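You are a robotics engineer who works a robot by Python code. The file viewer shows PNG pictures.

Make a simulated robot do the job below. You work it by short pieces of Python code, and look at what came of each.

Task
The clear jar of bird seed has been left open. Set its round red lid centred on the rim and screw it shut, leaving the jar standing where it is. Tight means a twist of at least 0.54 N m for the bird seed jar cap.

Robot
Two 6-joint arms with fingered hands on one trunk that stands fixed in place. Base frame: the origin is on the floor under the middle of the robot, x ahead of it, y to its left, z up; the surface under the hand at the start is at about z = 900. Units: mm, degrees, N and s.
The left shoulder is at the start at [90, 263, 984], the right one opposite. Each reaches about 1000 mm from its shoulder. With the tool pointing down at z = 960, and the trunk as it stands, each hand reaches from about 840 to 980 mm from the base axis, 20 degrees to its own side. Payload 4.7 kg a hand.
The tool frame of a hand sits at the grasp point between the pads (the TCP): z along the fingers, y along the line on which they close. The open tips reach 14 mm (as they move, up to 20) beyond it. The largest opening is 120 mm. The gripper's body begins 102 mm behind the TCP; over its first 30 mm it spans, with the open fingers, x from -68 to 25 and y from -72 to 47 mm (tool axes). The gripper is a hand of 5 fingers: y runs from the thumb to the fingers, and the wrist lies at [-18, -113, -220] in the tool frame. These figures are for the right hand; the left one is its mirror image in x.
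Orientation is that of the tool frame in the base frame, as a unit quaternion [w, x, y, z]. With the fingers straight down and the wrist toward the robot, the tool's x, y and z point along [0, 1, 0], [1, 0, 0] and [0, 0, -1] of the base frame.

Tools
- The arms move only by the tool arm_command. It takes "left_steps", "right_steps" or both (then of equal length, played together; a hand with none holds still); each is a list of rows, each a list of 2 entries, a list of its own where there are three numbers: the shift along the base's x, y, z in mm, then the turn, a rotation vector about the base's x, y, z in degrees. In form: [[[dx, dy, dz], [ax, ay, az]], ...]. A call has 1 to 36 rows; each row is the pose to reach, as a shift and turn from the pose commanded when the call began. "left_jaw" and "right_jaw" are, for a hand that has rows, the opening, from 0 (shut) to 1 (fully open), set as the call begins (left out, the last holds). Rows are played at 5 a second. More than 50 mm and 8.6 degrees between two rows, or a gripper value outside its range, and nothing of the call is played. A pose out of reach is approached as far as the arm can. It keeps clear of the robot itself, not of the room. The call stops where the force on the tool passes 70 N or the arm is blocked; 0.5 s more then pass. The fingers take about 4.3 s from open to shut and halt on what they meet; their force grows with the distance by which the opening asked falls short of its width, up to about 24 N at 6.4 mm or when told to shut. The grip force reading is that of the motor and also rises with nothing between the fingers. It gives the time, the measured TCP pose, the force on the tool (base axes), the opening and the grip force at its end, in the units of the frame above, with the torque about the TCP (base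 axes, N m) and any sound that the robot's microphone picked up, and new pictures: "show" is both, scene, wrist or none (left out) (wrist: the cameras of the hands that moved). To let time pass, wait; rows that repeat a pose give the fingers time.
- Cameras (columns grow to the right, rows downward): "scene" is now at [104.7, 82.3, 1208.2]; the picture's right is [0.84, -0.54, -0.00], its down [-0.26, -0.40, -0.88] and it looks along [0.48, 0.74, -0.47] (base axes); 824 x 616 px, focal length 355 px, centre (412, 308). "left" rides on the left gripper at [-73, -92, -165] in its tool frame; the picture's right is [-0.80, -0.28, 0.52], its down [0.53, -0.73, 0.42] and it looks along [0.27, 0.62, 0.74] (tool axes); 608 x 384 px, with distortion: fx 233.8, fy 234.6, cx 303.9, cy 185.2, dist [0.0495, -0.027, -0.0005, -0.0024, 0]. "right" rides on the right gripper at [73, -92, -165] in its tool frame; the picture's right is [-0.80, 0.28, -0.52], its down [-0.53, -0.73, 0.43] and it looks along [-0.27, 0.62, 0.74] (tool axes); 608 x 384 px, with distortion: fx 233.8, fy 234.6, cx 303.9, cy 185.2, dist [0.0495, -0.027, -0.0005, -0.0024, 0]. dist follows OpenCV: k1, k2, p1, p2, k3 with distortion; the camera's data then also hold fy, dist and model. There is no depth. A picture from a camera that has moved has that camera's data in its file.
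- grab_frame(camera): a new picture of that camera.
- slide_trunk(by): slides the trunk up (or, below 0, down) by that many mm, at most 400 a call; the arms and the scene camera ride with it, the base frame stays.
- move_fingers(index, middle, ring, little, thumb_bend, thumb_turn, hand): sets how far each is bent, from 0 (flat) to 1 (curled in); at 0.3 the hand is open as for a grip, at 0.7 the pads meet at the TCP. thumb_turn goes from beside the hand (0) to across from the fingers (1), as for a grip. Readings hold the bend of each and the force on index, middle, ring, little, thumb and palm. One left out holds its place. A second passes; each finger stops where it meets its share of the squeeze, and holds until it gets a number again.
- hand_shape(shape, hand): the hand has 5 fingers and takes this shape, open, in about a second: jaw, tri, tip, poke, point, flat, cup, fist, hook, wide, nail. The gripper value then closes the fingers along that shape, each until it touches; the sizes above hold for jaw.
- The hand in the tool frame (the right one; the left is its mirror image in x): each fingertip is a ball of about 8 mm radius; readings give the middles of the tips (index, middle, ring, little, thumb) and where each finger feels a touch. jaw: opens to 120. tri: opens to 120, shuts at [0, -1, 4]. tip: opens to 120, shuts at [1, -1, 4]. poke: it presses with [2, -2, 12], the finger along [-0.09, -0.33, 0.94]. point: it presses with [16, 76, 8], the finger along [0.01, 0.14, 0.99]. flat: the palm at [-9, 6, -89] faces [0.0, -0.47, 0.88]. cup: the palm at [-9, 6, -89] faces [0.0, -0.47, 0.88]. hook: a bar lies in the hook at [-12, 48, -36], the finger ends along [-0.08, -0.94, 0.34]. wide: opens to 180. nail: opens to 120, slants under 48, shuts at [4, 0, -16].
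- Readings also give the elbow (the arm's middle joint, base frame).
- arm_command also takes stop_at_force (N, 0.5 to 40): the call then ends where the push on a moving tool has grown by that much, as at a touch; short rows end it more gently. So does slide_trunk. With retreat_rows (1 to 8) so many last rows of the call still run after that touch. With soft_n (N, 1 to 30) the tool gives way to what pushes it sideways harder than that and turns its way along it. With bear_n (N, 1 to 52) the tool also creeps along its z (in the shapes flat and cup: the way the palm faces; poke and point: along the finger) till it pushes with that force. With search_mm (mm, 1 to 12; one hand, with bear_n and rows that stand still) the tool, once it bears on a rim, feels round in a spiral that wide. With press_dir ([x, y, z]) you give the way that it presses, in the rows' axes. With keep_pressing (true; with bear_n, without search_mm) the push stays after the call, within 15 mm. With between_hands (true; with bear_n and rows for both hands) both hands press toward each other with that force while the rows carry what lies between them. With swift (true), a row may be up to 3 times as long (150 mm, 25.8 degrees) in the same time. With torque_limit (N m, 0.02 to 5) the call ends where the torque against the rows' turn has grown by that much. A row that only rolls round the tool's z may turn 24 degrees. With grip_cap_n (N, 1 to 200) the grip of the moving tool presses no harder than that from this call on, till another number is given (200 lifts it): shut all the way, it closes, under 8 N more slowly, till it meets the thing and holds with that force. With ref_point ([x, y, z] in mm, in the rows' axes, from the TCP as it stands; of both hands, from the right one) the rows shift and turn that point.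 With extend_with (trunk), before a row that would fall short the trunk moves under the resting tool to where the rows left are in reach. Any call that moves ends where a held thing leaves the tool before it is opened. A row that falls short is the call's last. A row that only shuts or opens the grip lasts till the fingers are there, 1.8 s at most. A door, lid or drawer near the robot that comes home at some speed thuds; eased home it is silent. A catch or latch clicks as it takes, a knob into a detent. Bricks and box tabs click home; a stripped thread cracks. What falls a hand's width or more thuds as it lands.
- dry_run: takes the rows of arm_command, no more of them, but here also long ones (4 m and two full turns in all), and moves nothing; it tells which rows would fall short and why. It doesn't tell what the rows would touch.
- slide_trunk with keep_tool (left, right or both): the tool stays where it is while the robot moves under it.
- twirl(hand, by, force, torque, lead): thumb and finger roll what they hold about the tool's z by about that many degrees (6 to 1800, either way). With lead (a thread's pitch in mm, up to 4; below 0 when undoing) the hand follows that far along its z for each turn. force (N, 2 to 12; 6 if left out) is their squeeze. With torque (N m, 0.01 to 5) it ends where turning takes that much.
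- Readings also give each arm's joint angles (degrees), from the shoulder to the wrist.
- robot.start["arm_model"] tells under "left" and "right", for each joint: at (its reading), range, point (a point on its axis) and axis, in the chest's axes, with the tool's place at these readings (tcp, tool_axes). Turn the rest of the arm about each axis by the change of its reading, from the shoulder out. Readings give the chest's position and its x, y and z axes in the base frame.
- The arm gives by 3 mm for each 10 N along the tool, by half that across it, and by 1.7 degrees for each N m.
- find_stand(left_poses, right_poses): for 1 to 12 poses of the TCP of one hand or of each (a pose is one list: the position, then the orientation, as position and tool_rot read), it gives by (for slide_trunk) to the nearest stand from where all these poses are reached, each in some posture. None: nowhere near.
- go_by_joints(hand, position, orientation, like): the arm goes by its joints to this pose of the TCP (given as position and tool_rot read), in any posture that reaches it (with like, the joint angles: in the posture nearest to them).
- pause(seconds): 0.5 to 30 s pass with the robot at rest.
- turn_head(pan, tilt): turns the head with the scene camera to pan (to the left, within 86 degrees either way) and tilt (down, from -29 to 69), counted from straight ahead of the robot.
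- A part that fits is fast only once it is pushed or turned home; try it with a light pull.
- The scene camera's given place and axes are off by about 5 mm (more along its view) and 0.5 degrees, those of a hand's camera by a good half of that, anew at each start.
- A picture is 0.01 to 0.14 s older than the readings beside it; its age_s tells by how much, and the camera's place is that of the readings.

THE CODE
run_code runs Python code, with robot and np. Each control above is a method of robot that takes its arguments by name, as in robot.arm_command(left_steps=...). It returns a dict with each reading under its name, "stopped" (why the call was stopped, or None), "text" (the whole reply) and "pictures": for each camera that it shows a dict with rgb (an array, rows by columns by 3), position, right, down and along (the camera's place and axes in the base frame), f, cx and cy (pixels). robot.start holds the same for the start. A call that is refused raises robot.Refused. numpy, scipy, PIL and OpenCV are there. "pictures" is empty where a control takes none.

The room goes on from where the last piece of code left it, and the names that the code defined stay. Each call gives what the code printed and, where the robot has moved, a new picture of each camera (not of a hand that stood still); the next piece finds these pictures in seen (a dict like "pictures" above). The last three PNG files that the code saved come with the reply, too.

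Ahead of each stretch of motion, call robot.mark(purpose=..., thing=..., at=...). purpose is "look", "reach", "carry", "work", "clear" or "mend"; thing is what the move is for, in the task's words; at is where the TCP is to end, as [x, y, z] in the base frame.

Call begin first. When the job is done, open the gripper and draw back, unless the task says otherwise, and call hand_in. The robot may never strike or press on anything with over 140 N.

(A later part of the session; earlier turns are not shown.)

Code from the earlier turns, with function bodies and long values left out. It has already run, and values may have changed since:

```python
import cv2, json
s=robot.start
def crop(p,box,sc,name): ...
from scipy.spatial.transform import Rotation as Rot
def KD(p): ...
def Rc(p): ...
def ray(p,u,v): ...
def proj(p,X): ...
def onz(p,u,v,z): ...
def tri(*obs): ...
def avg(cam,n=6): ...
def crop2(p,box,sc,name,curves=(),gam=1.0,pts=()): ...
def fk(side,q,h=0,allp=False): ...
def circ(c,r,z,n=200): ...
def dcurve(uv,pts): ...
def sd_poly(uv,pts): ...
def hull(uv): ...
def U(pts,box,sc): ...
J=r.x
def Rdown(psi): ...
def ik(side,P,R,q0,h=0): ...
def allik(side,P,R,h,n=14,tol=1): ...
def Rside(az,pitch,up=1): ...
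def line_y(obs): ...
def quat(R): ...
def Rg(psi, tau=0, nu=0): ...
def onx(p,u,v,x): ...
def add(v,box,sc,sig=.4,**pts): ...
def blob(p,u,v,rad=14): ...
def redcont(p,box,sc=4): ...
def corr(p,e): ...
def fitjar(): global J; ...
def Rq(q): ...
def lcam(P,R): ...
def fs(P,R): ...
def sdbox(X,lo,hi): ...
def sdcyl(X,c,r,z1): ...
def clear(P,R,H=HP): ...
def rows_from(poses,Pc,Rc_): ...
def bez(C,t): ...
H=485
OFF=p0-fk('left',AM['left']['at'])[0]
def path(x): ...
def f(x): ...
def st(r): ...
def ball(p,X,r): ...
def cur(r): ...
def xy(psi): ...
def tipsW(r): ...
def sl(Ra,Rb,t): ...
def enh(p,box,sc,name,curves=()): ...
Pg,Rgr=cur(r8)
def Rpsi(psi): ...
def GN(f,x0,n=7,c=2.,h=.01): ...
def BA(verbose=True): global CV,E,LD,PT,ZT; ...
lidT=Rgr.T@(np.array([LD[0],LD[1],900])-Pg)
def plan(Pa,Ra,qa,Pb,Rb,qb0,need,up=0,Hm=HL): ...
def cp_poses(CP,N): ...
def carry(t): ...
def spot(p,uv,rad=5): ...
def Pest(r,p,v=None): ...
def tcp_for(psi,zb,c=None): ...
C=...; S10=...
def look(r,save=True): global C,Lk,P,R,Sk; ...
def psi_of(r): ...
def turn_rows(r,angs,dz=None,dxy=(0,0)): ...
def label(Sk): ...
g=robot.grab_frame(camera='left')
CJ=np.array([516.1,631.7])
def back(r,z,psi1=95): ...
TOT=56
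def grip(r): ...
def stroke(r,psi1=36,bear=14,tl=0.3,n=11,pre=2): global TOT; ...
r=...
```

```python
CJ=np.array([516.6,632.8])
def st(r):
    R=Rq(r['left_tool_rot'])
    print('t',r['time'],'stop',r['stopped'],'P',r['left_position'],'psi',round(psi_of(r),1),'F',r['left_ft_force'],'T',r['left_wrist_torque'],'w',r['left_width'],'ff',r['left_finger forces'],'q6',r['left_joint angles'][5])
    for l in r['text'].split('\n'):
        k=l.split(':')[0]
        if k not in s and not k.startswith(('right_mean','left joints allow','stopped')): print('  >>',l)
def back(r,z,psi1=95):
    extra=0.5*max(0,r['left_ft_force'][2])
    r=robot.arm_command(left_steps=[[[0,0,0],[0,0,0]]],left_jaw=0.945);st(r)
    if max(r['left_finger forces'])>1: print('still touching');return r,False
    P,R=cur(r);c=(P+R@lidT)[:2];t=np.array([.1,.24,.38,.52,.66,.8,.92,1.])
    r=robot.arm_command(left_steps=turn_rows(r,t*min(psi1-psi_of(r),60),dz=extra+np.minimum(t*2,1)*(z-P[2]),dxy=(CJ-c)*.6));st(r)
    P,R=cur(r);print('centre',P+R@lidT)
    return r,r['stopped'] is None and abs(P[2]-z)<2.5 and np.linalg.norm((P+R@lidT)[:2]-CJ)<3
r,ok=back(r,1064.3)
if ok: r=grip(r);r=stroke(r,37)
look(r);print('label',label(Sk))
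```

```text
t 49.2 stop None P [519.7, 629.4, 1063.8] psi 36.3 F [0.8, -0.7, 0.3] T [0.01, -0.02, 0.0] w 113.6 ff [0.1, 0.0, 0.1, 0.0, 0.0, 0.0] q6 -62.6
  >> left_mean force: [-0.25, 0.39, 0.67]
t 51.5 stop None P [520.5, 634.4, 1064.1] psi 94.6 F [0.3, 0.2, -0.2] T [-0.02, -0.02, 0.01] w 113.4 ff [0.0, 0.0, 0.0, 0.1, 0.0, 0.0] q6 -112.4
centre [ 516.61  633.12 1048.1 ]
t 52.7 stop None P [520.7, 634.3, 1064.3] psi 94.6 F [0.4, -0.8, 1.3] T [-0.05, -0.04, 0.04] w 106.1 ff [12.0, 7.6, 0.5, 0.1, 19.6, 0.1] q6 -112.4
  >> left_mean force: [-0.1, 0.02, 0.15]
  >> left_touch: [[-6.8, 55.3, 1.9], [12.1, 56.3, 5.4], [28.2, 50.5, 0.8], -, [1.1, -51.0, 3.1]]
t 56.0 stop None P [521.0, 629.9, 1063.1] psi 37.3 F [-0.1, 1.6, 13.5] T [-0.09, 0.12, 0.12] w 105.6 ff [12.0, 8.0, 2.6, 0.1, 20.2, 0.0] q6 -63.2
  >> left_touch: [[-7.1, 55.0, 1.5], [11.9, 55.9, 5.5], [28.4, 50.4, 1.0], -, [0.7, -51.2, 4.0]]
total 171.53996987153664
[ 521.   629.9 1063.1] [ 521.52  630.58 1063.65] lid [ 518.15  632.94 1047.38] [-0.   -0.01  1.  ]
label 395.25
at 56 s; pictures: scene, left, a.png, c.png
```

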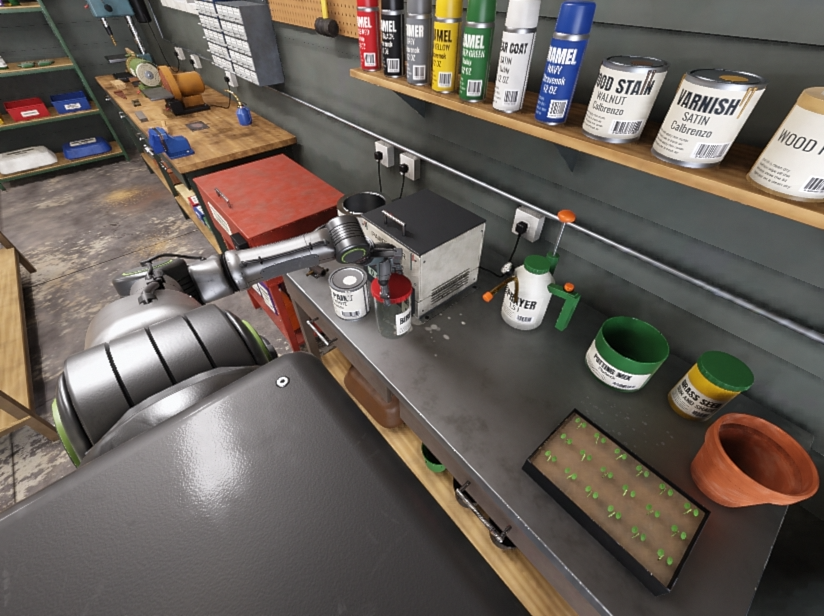

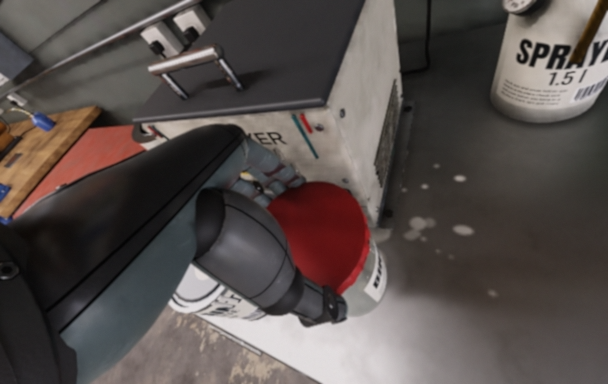

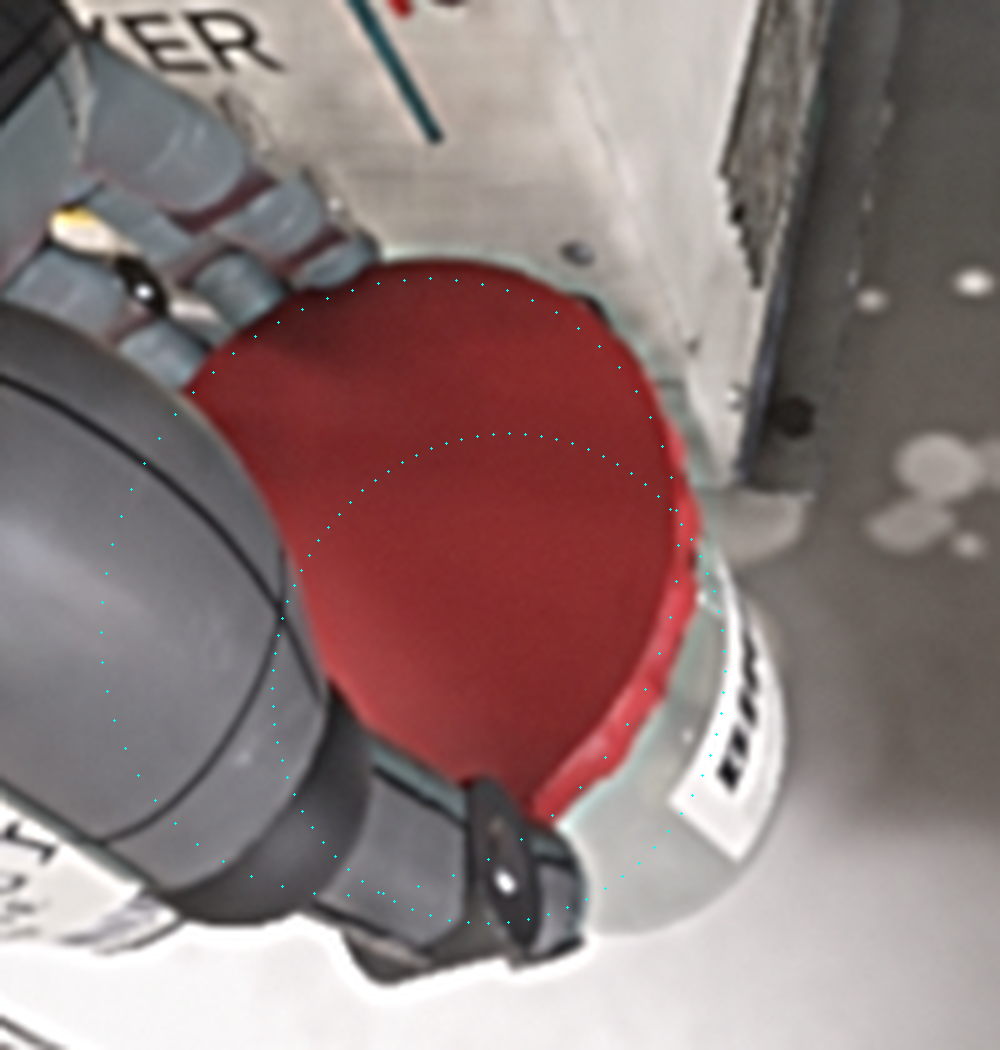

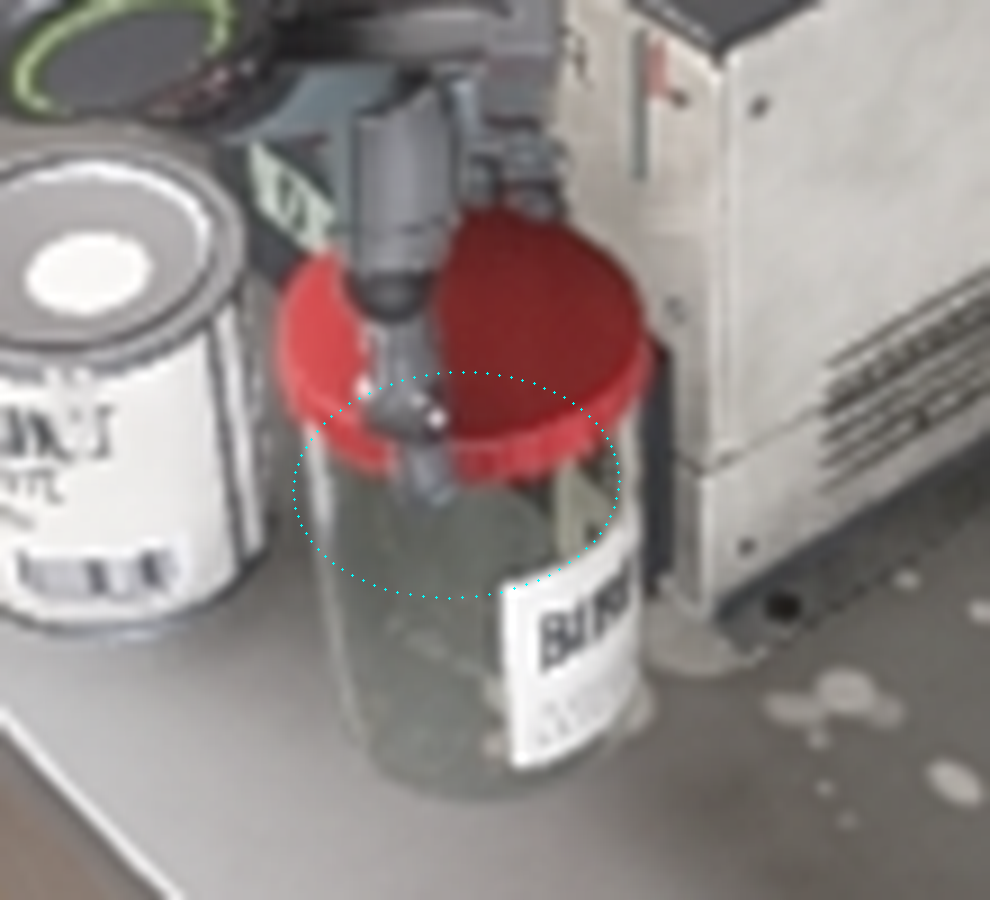

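```python
def lid_edge(p,c0,z,angs):
    a=np.asarray(p['rgb'],np.float32);d=(a[...,0]-a[...,1]);out=[]
    for an in angs:
        rr_=np.arange(42,64,.1);X=np.c_[c0[0]+rr_*np.cos(np.radians(an)),c0[1]+rr_*np.sin(np.radians(an)),np.full(len(rr_),z)]
        uv=proj(p,X).astype(np.float32);v=cv2.remap(d,uv[None,:,0],uv[None,:,1],cv2.INTER_LINEAR)[0]
        k=np.where(v>max(25,.5*v.max()))[0]
        if len(k) and k[-1]<len(v)-2: out.append(uv[k[-1]])
    return np.array(out)
JC=CJ.copy()
def jar_state(r,Lk=None,Sk=None):
    global JC
    Lk=Lk or avg('left',3);Sk=Sk or avg('scene',1)
    C=corr(Lk,E['left']);Sc=corr(Sk,E['scene']);ps=psi_of(r)
    off=np.mean([spot(Sk,proj(Sc,PT[n])[0],rad)-proj(Sc,PT[n])[0] for n,rad in(('sp2',4),('sp3',6))],0)
    Sc['cx']+=off[0];Sc['cy']+=off[1]
    e1=lid_edge(C,JC,1060,ps-np.arange(25,155,6))
    e2=lid_edge(Sc,JC,1058,[a for a in range(140,345,8) if abs(a-ps-180)>28 and not(ps>60 and a>ps+180)])
    f=lambda x:np.r_[sd_poly(hull(proj(C,np.r_[circ(x,52.6,x[2],72),circ(x,52.6,x[2]-15.5,72)])),e1),sd_poly(hull(proj(Sc,np.r_[circ(x,52.6,x[2],72),circ(x,52.6,x[2]-15.5,72)])),e2)+x[3],(x[2]-1064.5)/.5,x[3]]
    x,fun,sd=GN(f,np.r_[JC,1064.5,0],5,c=.7);JC=x[:2]
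    u=label(Sk);ph=np.arange(170,290,.25);uu=[]
    for z in(925,998): uu.append(proj(Sc,np.c_[x[0]+50*np.cos(np.radians(ph)),x[1]+50*np.sin(np.radians(ph)),np.full(len(ph),z)]))
    t=(324-uu[0][:,1])/(uu[1][:,1]-uu[0][:,1]);um=uu[0][:,0]+t*(uu[1][:,0]-uu[0][:,0])
    print('JAR',x,'rms',np.sqrt(np.mean(fun**2)).round(2),'label angle',ph[np.argmin(abs(um-u))]);return x
jar_state(r,Lk,Sk);print('label at start',np.degrees(np.arctan2(*(PT['lab1'][:2]-J[:2])[::-1]))%360)
CJ=JC-[1,0]
r,ok=back(r,1063.8);jar_state(r)
if ok: r=grip(r);jar_state(r)
```

```text
JAR [ 522.31  632.92 1064.27    0.43] rms 0.53 label angle 241.0
label at start 252.645355733908
t 58.0 stop None P [522.0, 629.5, 1063.9] psi 37.3 F [0.2, 0.2, -0.4] T [-0.02, 0.01, -0.01] w 112.5 ff [0.1, 0.1, 0.0, 0.1, 0.0, 0.0] q6 -63.4
  >> left_mean force: [-0.15, 0.12, -0.13]
t 60.2 stop None P [522.0, 634.2, 1064.2] psi 94.6 F [0.6, 1.1, -0.4] T [0.0, 0.01, -0.04] w 111.2 ff [0.1, 0.6, 0.0, 0.1, 0.0, 0.1] q6 -112.3
  >> left_touch: [-, [15.6, 58.5, 4.3], -, -, -]
centre [ 518.08  632.92 1048.21]
Traceback (most recent call last):
  File "code46", line 20, in jar_state
    x,fun,sd=GN(f,np.r_[JC,1064.5,0],5,c=.7);JC=x[:2]
             ~~^^^^^^^^^^^^^^^^^^^^^^^^^^^^^
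  File "code34", line 5, in GN
    f0=f(x);Jm=np.array([(f(x+I[i]*h)-f0)/h for i in range(len(x))]).T
  File "code46", line 19, in <lambda>
    f=lambda x:np.r_[sd_poly(hull(proj(C,np.r_[circ(x,52.6,x[2],72),circ(x,52.6,x[2]-15.5,72)])),e1),sd_poly(hull(proj(Sc,np.r_[circ(x,52.6,x[2],72),circ(x,52.6,x[2]-15.5,72)])),e2)+x[3],(x[2]-1064.5)/.5,x[3]]
                                                                                                     ~~~~~~~^^^^^^^^^^^^^^^^^^^^^^^^^^^^^^^^^^^^^^^^^^^^^^^^^^^^^^^^^^^^^^^^^^^^^^^^^
  File "code4", line 8, in sd_poly
    t=np.clip(((pts[:,None]-A)*d).sum(-1)/((d*d).sum(-1)+1e-12),0,1)
                ~~~~~~~~~~~^~
ValueError: operands could not be broadcast together with shapes (1,1,0) (74,2)
at 60 s; pictures: scene, left
```

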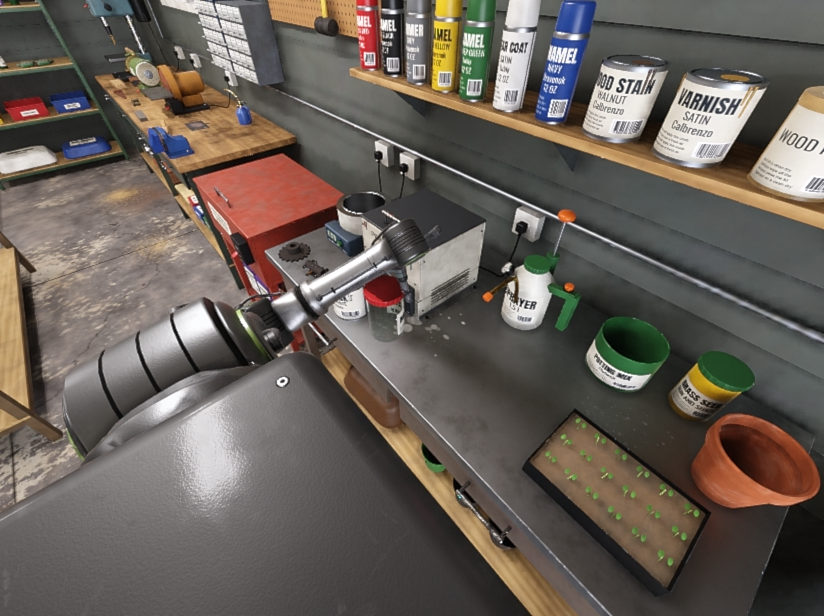

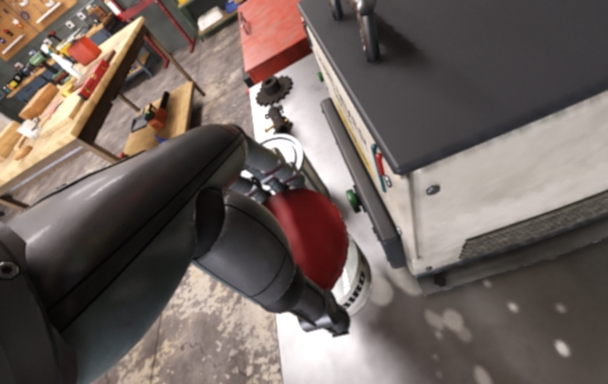

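```python
look(r)
Sc=corr(Sk,E['scene'])
off=np.mean([spot(Sk,proj(Sc,PT[n])[0],rad)-proj(Sc,PT[n])[0] for n,rad in(('sp2',4),('sp3',6))],0);Sc['cx']+=off[0];Sc['cy']+=off[1];print(off)
c0=np.array([502,630.]);ps=psi_of(r)
e1=lid_edge(C,c0,1062,ps-np.arange(15,140,6));e2=lid_edge(Sc,c0,1060,range(140,255,8))
print(len(e1),len(e2))
for nm,p,e in(('hand',C,e1),('scene',Sc,e2)):
  for z in (1064.3,1069):
    x,fun,sd=GN(lambda x:sd_poly(hull(proj(p,np.r_[circ(x,52.6,z,72),circ(x,52.6,z-15.5,72)])),e),c0,5,c=.7);print(nm,z,x,np.sqrt(np.mean(fun**2)))
a=np.concatenate([np.asarray(p['rgb'])[265:350,355:425] for p in(S10,Sk)],1)
crop2({'rgb':a},(0,0,140,85),9,'b.png',gam=.7)
print(r['left_fingertips'],r['left_bend'])
```

```text
[ 522.   634.2 1064.2] [ 521.8   633.47 1065.09] lid [ 517.98  632.56 1048.66] [0. 0. 1.]
[-0.08  0.17]
21 15
hand 1064.3 [501.35 637.04] 2.1809580461578575
hand 1069 [501.74 634.45] 2.4628184468118306
scene 1064.3 [501.15 635.65] 0.23245026977962543
scene 1069 [498.67 631.48] 0.23319780483736233
[[-7.0, 64.0, 5.3], [12.9, 65.4, 4.3], [33.2, 65.6, 1.4], [51.0, 59.8, -19.3], [-0.5, -65.4, 4.3]] [0.33, 0.32, 0.32, 0.37, 0.33, 0.98]
at 60 s; pictures: a.png, c.png, b.png
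```

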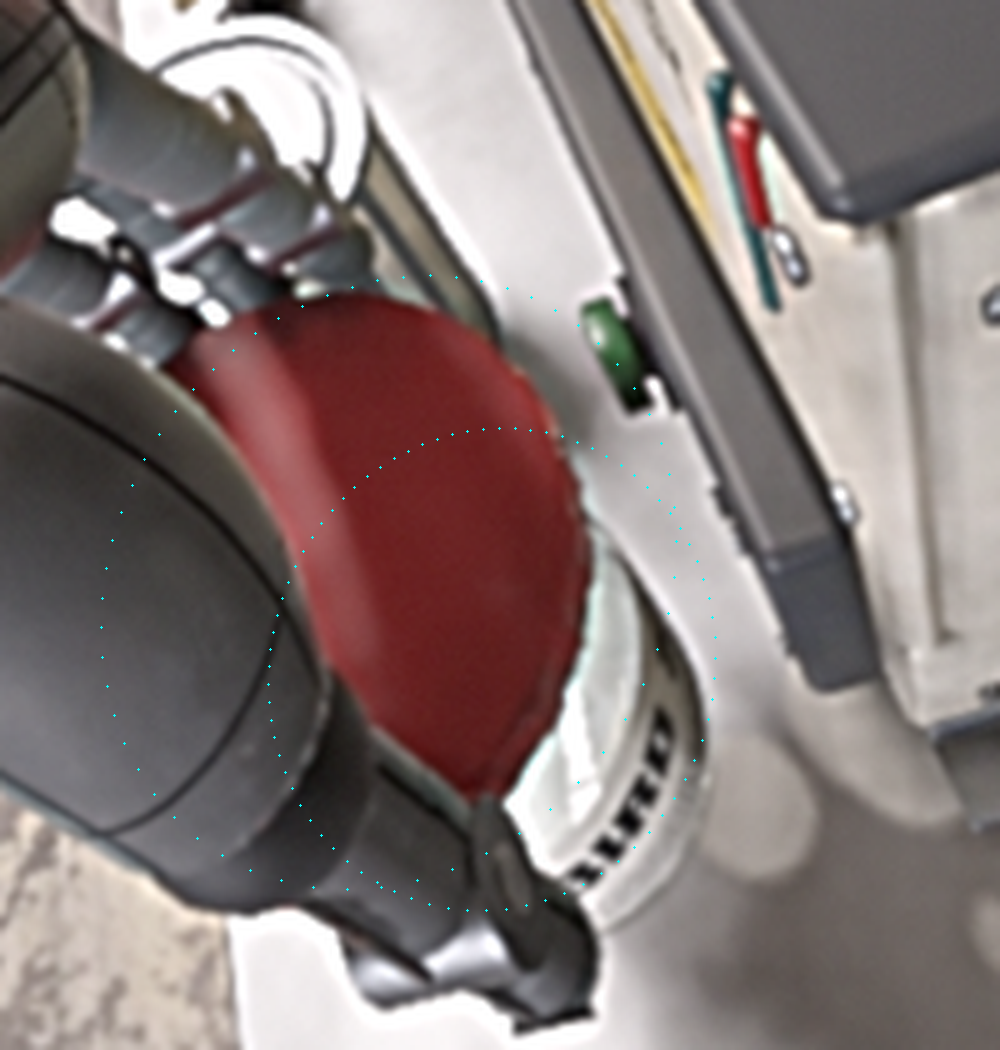

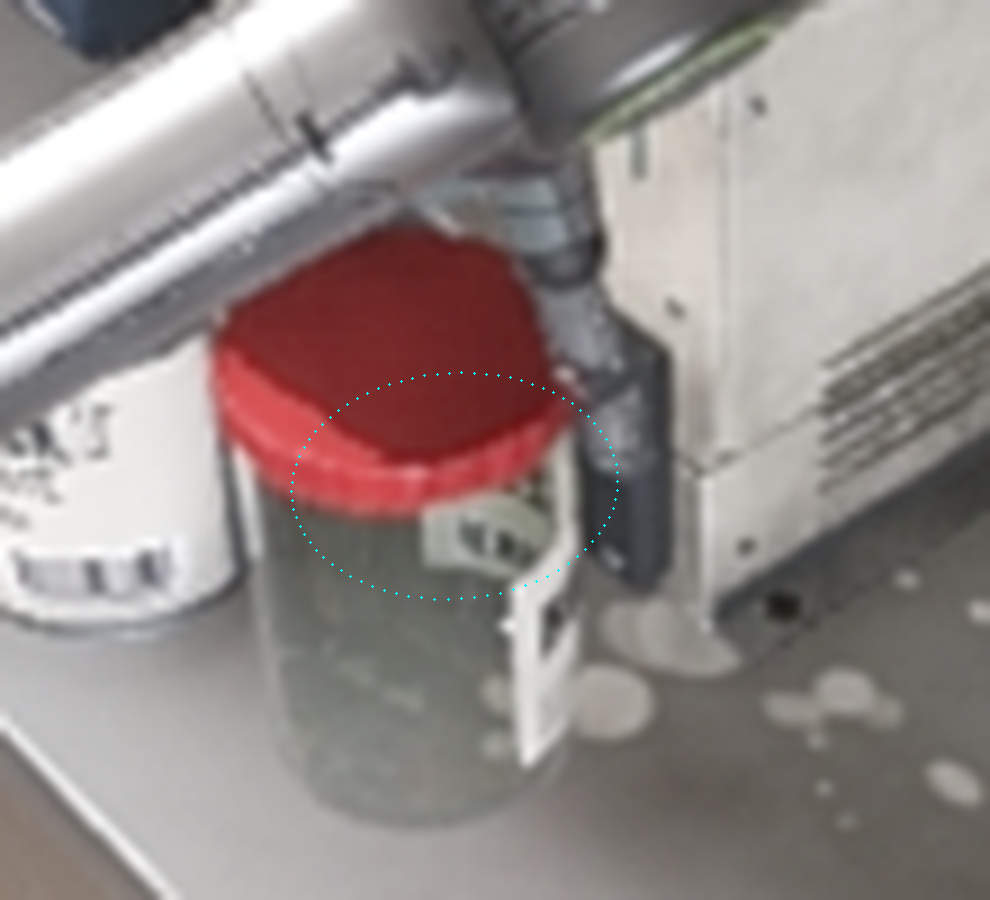

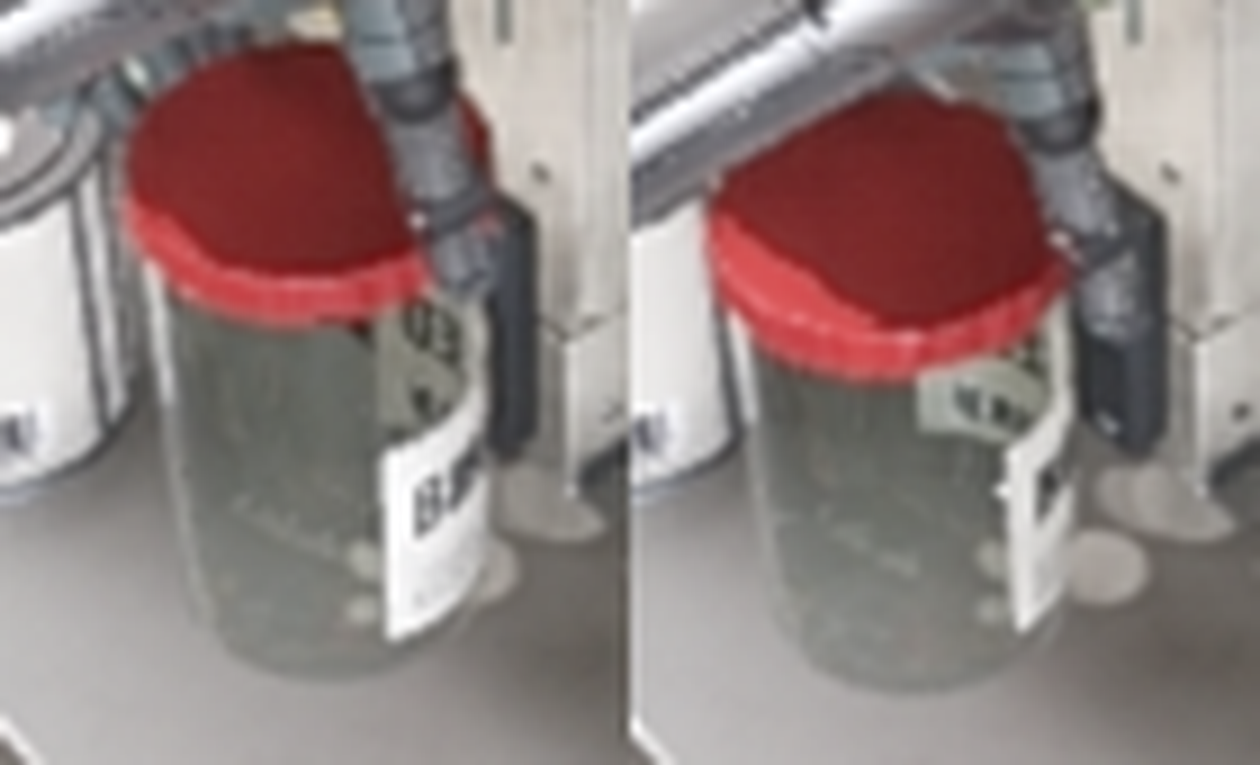

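```python
lidT=Rgr.T@(3.5*xy(74.2)[0]-.2*xy(74.2)[1]+[0,0,-16])
JC=np.array([501.3,635.8])
P,R=cur(r);P=np.array([521.9,633.8,1064.5]);dv=JC-(P+R@lidT)[:2];print(dv)
q,e=ik('left',P+np.r_[dv,0]-OFF,R,r['left_joint angles'],H);print(q,e)
robot.mark(purpose='mend',thing='round red lid on the shifted jar',at=[505,636,1064])
rows=[[[0,.5,0],[0,0,0]],[[-1,1.5,0],[0,0,0]],[[-5,2.2,0],[0,0,-.3]],[[-12,2.4,0],[0,0,-.7]],[[float(dv[0]),float(dv[1]),0],[0,0,-1]]]
r=robot.arm_command(left_steps=rows,left_jaw=1.0);st(r)
def jar_state(r,Lk=None,Sk=None):
    global JC,JH,LA
    Lk=Lk or avg('left',3);Sk=Sk or avg('scene',1)
    C=corr(Lk,E['left']);Sc=corr(Sk,E['scene']);ps=psi_of(r)
    off=np.mean([spot(Sk,proj(Sc,PT[n])[0],rad)-proj(Sc,PT[n])[0] for n,rad in(('sp2',4),('sp3',6))],0)
    Sc['cx']+=off[0];Sc['cy']+=off[1];out=[]
    for p,an in((C,ps-np.arange(36,140,6)),(Sc,[a for a in range(140,345,8) if abs(a-ps-180)>28 and not(ps>60 and a>ps+180)])):
        e=lid_edge(p,JC,1060,an)
        if len(e)<6: print('lid not where expected');return None
        x,fun,sd=GN(lambda x:sd_poly(hull(proj(p,np.r_[circ(x,52.6,1064,72),circ(x,52.6,1048.5,72)])),e),JC,6,c=.5);out.append(x)
    x=JC=np.mean(out,0);R=cur(r)[1];JH=out[0]-(Pest(r,Lk)[1]+R@lidT)[:2]
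    a=np.asarray(Sk['rgb'],float).mean(2);us=[];u0=int(proj(Sc,[*x,960])[0,0])-10
    for v in range(319,331,2):
        row=a[v,u0:u0+32];i=np.argmax(row>150);us.append(u0+i-1+(150-row[i-1])/(row[i]-row[i-1]))
    u=np.median(us);ph=np.arange(170,315,.25)
    uu=[proj(Sc,np.c_[x[0]+50*np.cos(np.radians(ph)),x[1]+50*np.sin(np.radians(ph)),np.full(len(ph),z)]) for z in(925,998)]
    t=(324-uu[0][:,1])/(uu[1][:,1]-uu[0][:,1]);um=uu[0][:,0]+t*(uu[1][:,0]-uu[0][:,0]);LA=ph[np.argmin(abs(um-u))]-253
    print('JAR hand',out[0],'scene',out[1],'lid minus hand centre',JH,'turned',LA);return x
jar_state(r)
if np.linalg.norm(JH)<3: r=grip(r);jar_state(r)
```

```text
[-17.1    2.53]
[   7.57   49.92    0.    110.41   12.89 -112.42  101.06] 1.7687614452263206e-07
t 62.7 stop None P [504.0, 638.2, 1062.6] psi 93.8 F [-0.2, 0.2, -0.3] T [-0.02, -0.02, -0.01] w 114.4 ff [0.1, 0.1, 0.0, 0.0, 0.0, 0.0] q6 -111.7
JAR hand [501.05 638.16] scene [500.74 637.  ] lid minus hand centre [0.44 1.08] turned 18.5
t 64.2 stop None P [504.0, 638.3, 1062.3] psi 93.8 F [-0.4, -0.2, 0.1] T [-0.01, 0.04, 0.02] w 98.5 ff [12.7, 6.5, 3.7, 0.0, 23.3, 0.0] q6 -111.7
  >> left_mean force: [0.02, 0.15, 0.14]
  >> left_touch: [[-6.0, 54.1, 2.2], [12.8, 54.7, 5.2], [28.2, 49.2, 0.9], -, [1.0, -50.1, 1.4]]
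JAR hand [500.76 639.24] scene [500.73 637.44] lid minus hand centre [0.3  2.34] turned 18.5
at 64 s; pictures: scene, left
```

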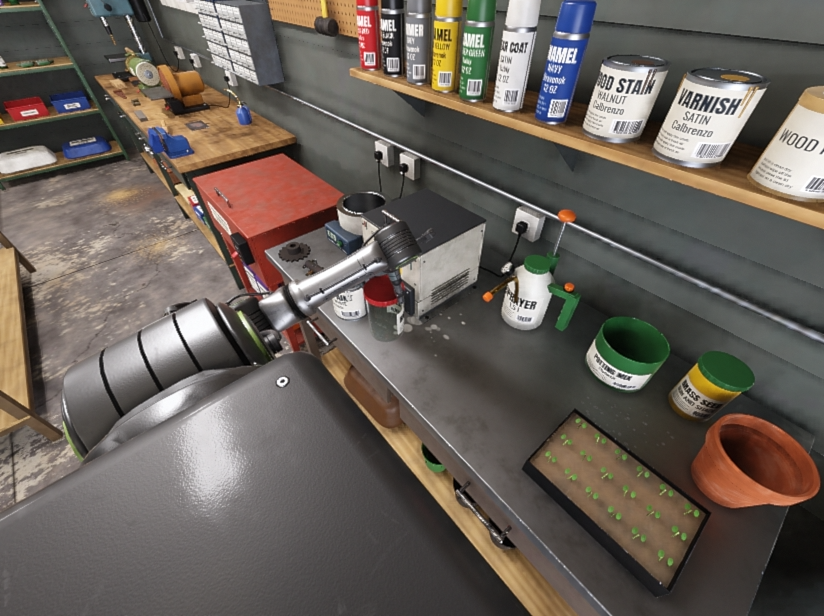

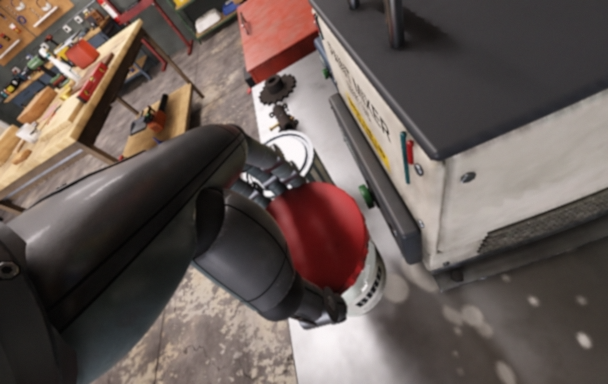

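```python
def turn_rows(r,angs,dz=None,dxy=(0,0),c0=(0,0),w=None):
    R=cur(r)[1];c=R@lidT+np.r_[c0,0];c[2]=0;out=[];A=max(np.abs(angs).max(),1e-6)
    for i,a in enumerate(angs):
        d=c-Rot.from_euler('z',a,degrees=True).apply(c)+np.r_[dxy,0]*(abs(a)/A if w is None else w[i])
        out.append([[float(d[0]),float(d[1]),0. if dz is None else float(dz[i])],[0,0,float(a)]])
    return out
def stroke(r,psi1=10,bear=20,tl=0.3,n=15,pre=3):
    global TOT
    a=psi_of(r);angs=np.r_[np.zeros(pre),np.linspace(0,psi1-a,n+1)[1:]]
    cl=min(clear(*tcp_for(p,1047,JC))['mixer'] for p in np.linspace(a,psi1,10));print('clearance open',cl);assert cl>4
    rows=turn_rows(r,angs,c0=JH);d=robot.dry_run(left_steps=rows)['text'];assert d.startswith('every row'),d
    r=robot.arm_command(left_steps=rows,bear_n=bear,press_dir=[0,0,-1],torque_limit=tl);st(r)
    TOT+=a-psi_of(r);print('total',TOT);return r
robot.mark(purpose='work',thing='round red lid (screw it shut on the bird seed jar)',at=[500,634,1062])
r=stroke(r);jar_state(r);look(r);print(r['left_fingertips'])
```

```text
clearance open 8.515782445644277
t 68.5 stop None P [500.9, 634.8, 1060.7] psi 10.3 F [-1.6, 1.9, 18.9] T [0.01, 0.12, 0.15] w 97.5 ff [12.8, 6.8, 2.9, 0.0, 23.2, 0.0] q6 -44.3
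  >> left_touch: [[-6.2, 54.4, 2.3], [11.7, 54.0, 3.7], [28.6, 48.4, 0.9], -, [-0.5, -51.2, 2.4]]
total 255.05825743446186
JAR hand [500.62 636.86] scene [504.37 636.09] lid minus hand centre [ 0.84 -1.65] turned 16.25
[ 500.9  634.8 1060.7] [ 500.57  635.02 1060.73] lid [ 499.94  638.4  1044.73] [-0. -0.  1.]
[[-7.2, 59.5, 5.2], [14.5, 60.0, 4.7], [32.8, 53.9, 0.0], [51.4, 55.5, -16.0], [-2.6, -56.9, 3.9]]
at 69 s; pictures: scene, left, a.png, c.png
```

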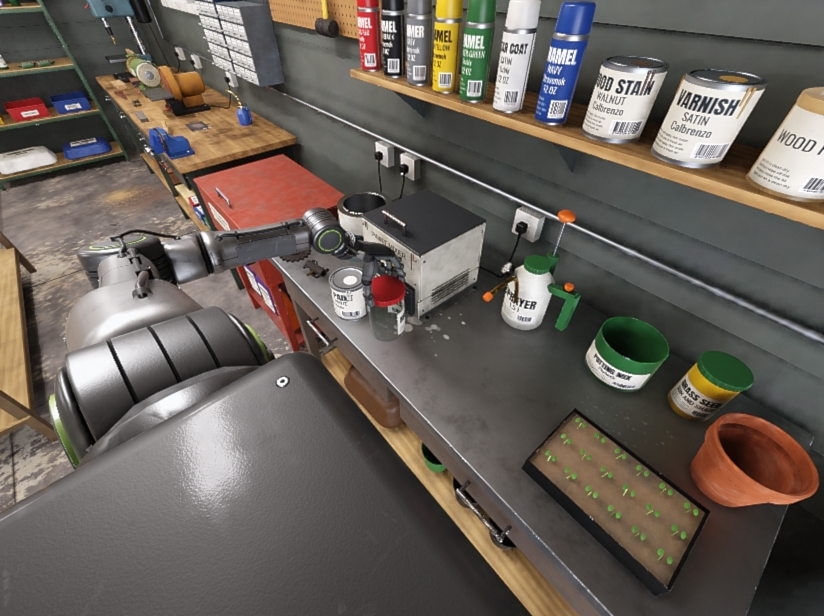

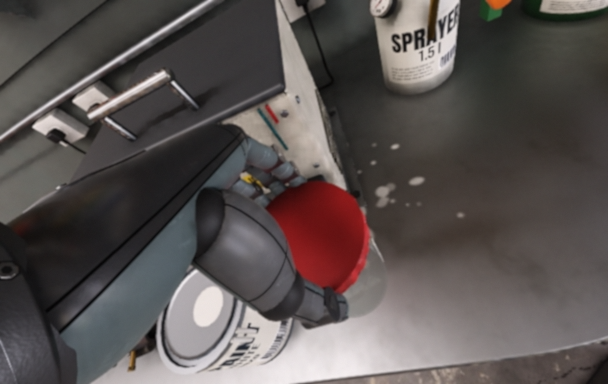

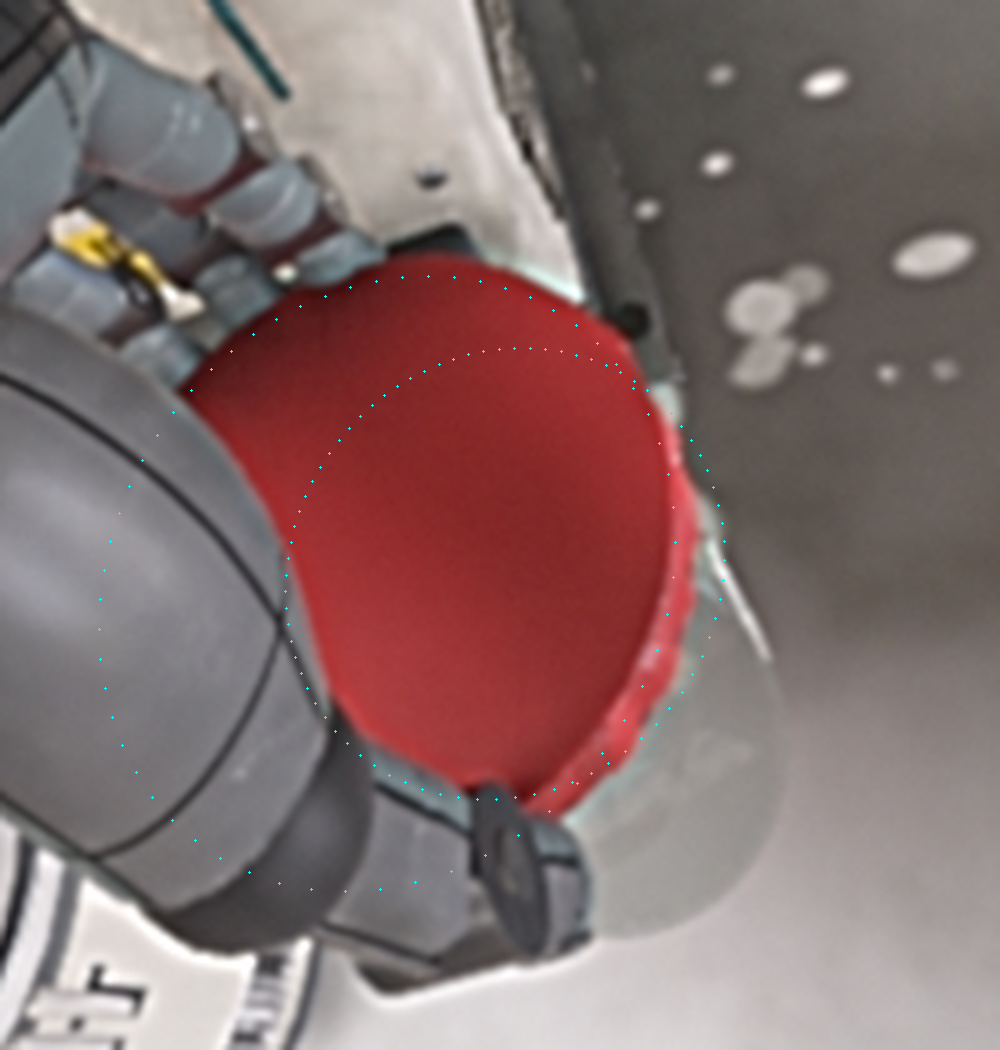

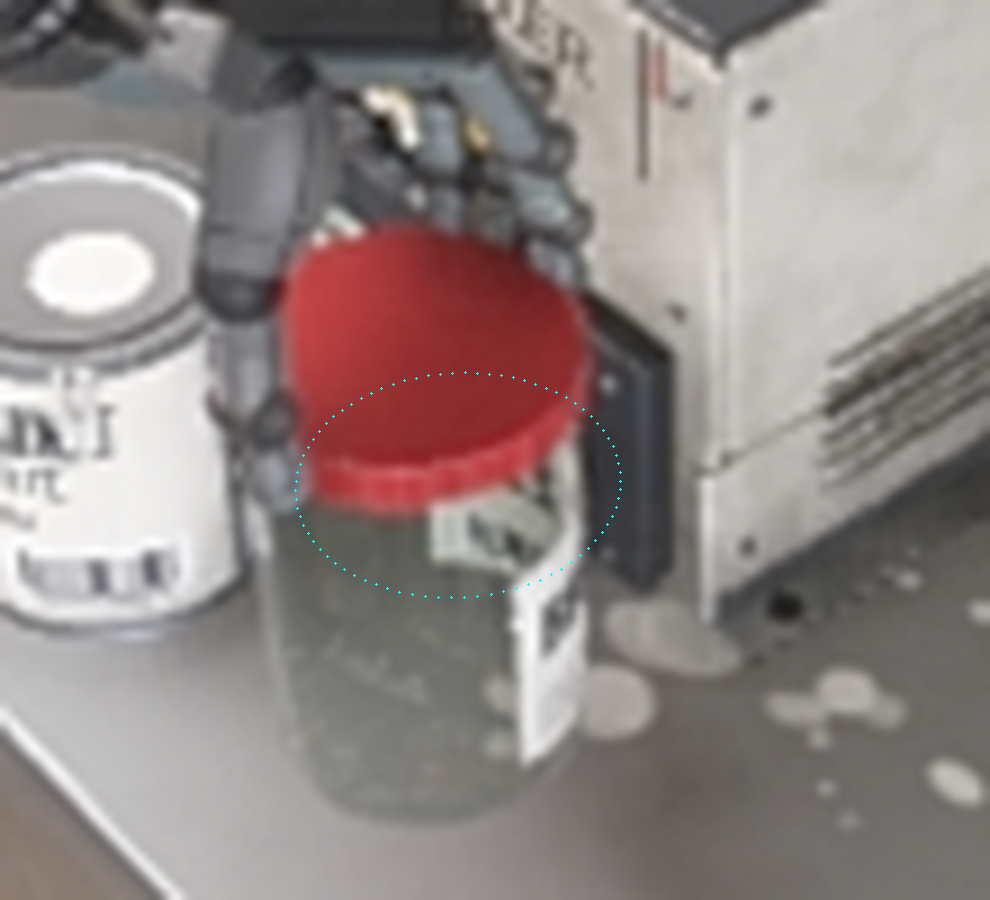

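```python
def back(r,z,psi1=94):
    extra=0.5*max(0,r['left_ft_force'][2])
    r=robot.arm_command(left_steps=[[[0,0,0],[0,0,0]]],left_jaw=1.0);st(r)
    if max(r['left_finger forces'])>.4 or jar_state(r) is None: print('still touching');return r,False
    P,R=cur(r);A=psi1-psi_of(r);n=int(np.ceil(A/7.4));u=np.linspace(0,1,n+1)[1:];t=.75*u+.25*(3*u**2-2*u**3)
    rows=turn_rows(r,t*A,dz=extra+np.minimum(t*2,1)*(z-P[2]),dxy=JH*.7,w=np.minimum(1,t*4))
    r=robot.arm_command(left_steps=rows);st(r)
    ok=jar_state(r) is not None
    return r,ok and r['stopped'] is None and abs(cur(r)[0][2]-z)<2.5 and np.linalg.norm(JH)<3.5
r,ok=back(r,1063.3)
if ok:
    r=grip(r);jar_state(r);r=stroke(r,bear=22,tl=0.33,n=17);jar_state(r)
look(r)
```

```text
t 70.9 stop None P [499.8, 635.9, 1061.7] psi 10.1 F [-0.4, 0.4, 0.0] T [-0.05, 0.0, -0.03] w 116.6 ff [0.1, 0.0, 0.1, 0.0, 0.0, 0.0] q6 -44.2
  >> left_mean force: [0.16, 0.05, -0.01]
JAR hand [500.46 636.23] scene [504.92 635.56] lid minus hand centre [-0.21 -2.55] turned 16.0
t 74.0 stop None P [502.1, 636.5, 1062.2] psi 93.9 F [0.3, 0.6, 0.0] T [0.05, 0.01, 0.02] w 116.6 ff [0.0, 0.0, 0.1, 0.0, 0.0, 0.1] q6 -111.6
JAR hand [504.21 636.94] scene [502.49 636.59] lid minus hand centre [5.46 1.36] turned 15.5
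[ 502.1  636.5 1062.2] [ 502.26  636.06 1062.78] lid [ 498.67  635.81 1046.5 ] [0. 0. 1.]
at 74 s; pictures: scene, left, a.png, c.png
```

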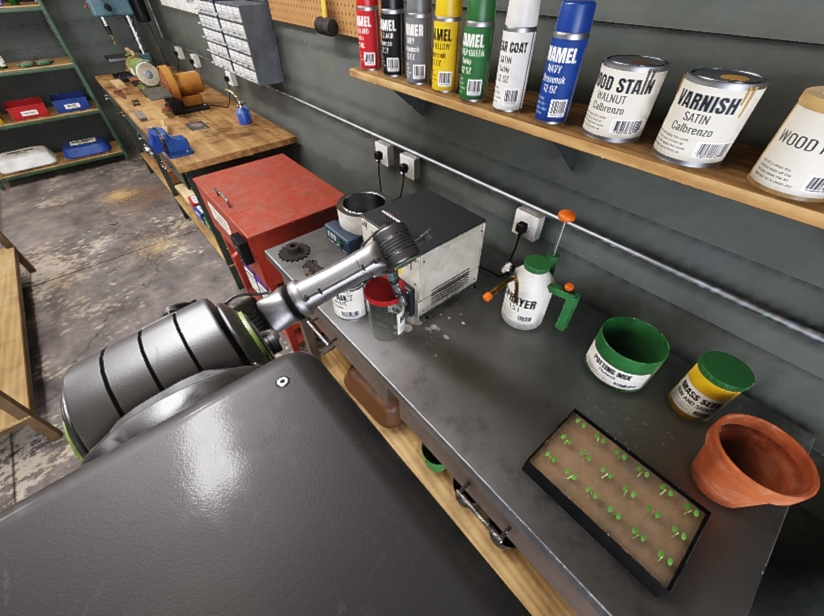

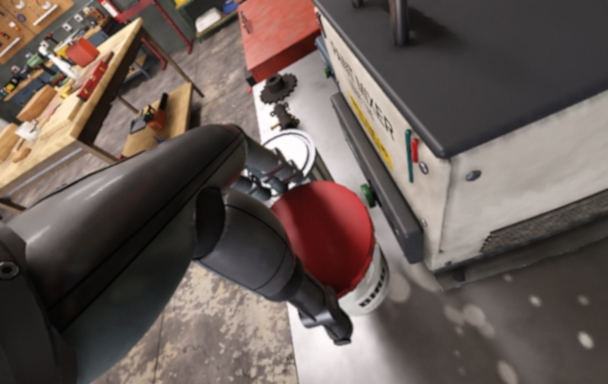

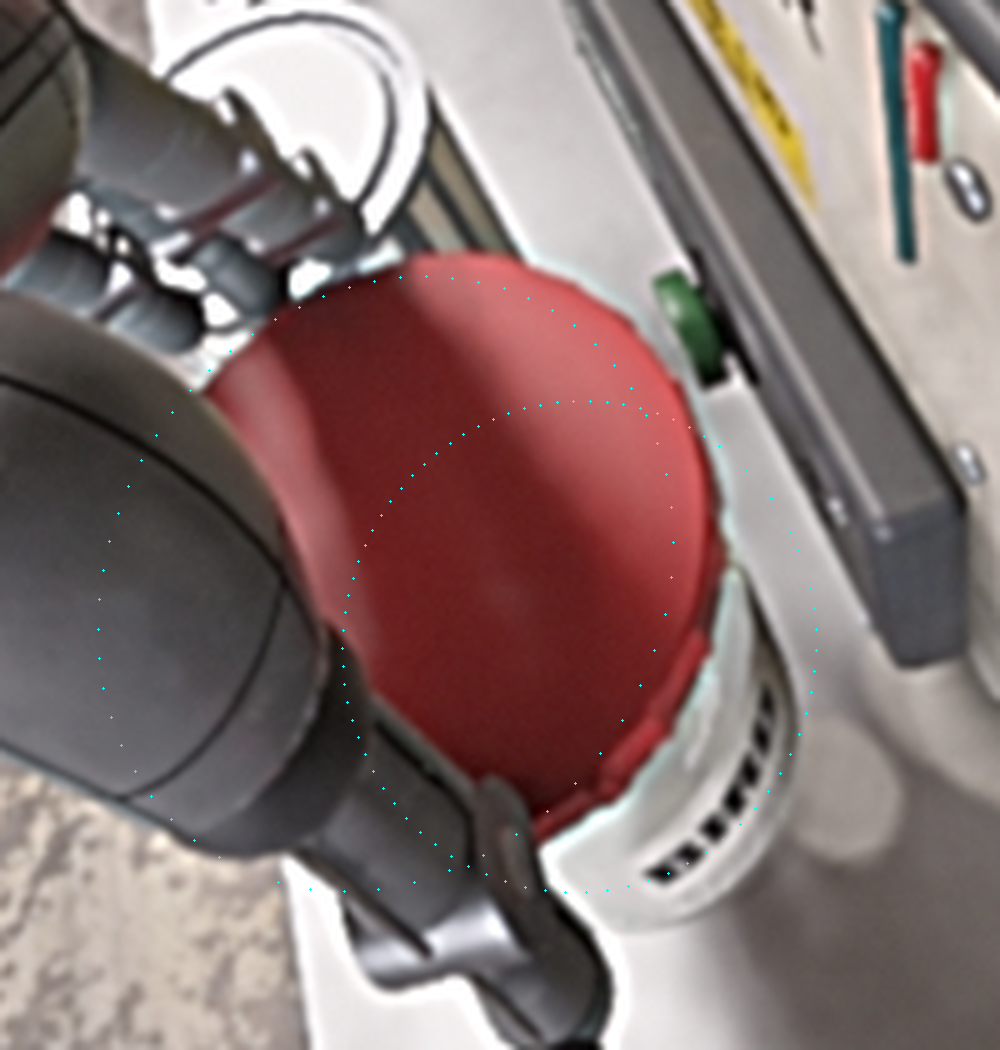

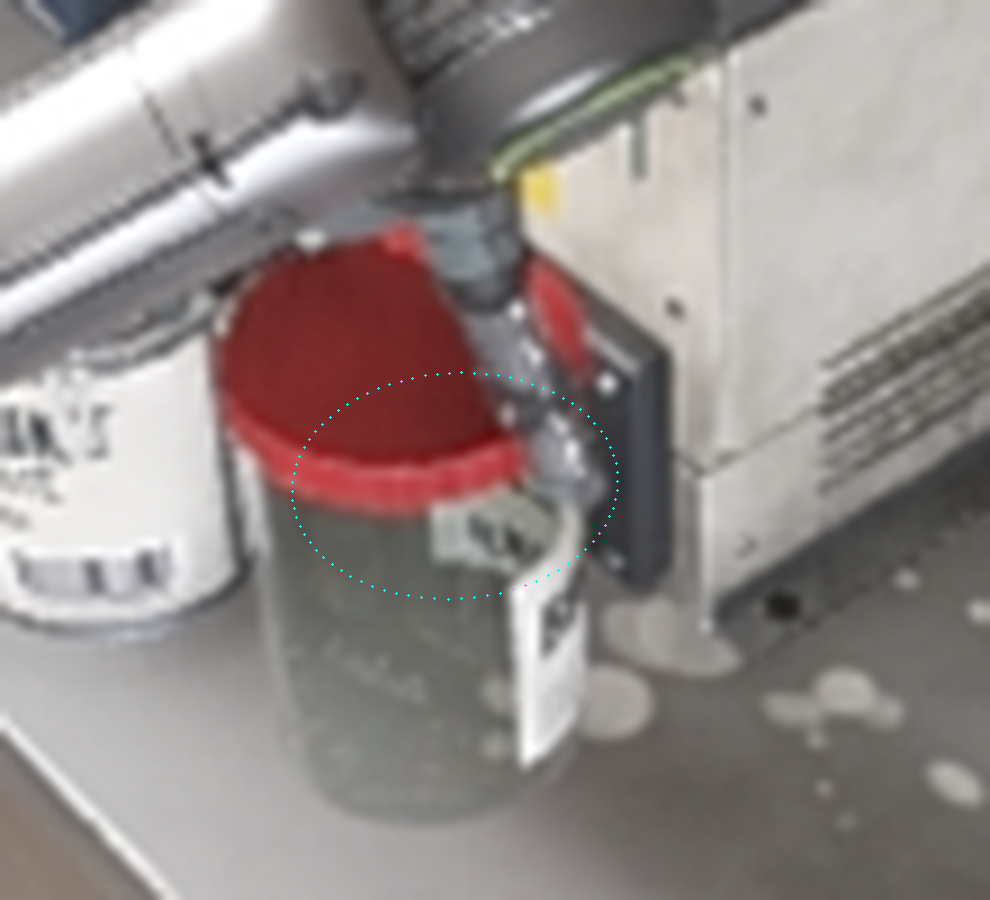

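```python
def grip(r,d=(0,0,0)):
    d=[float(x) for x in d]
    r=robot.arm_command(left_steps=[[d,[0,0,0]]]*(1 if not any(d) else 5),left_jaw=0.68,grip_cap_n=24);st(r);return r
r=grip(r,(4.6,.8,.8));jar_state(r)
if r['left_finger forces'][4]>15 and np.linalg.norm(JH)<4:
    r=stroke(r,psi1=12,bear=22,tl=0.33,n=17);jar_state(r)
look(r)
```

```text
t 75.4 stop None P [507.1, 637.2, 1062.9] psi 93.7 F [0.4, -0.8, 0.6] T [-0.06, 0.02, -0.02] w 104.8 ff [13.1, 6.2, 0.2, 0.0, 20.3, 0.1] q6 -111.5
  >> left_mean force: [0.05, 0.01, -0.13]
  >> left_touch: [[-5.4, 51.9, 2.8], [13.0, 52.5, 5.5], [28.9, 45.9, 0.8], -, [-0.1, -54.3, 0.9]]
JAR hand [504.21 635.57] scene [504.72 636.03] lid minus hand centre [ 0.78 -1.03] turned 15.5
clearance open 5.107627894699704
t 78.0 stop stopped in row 9 (left hand): the torque grew by the amount asked; the commanded pose is now the measured one P [510.8, 636.0, 1062.5] psi 69.7 F [-0.4, -1.9, 6.5] T [-0.13, 0.07, 0.01] w 103.5 ff [13.0, 6.5, 0.4, 0.0, 23.7, 0.1] q6 -91.2
  >> left_touch: [[-6.3, 53.4, 3.2], [13.9, 51.0, 5.7], [28.6, 45.0, 1.0], -, [-4.6, -52.7, -1.6]]
total 279.07592868633884
JAR hand [510.31 634.05] scene [509.12 632.67] lid minus hand centre [ 3.28 -2.79] turned 0.0
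[ 510.8  636.  1062.5] [ 510.35  635.87 1061.17] lid [ 507.25  636.9  1045.83] [-0.  0.  1.]
at 78 s; pictures: scene, left, a.png, c.png
```

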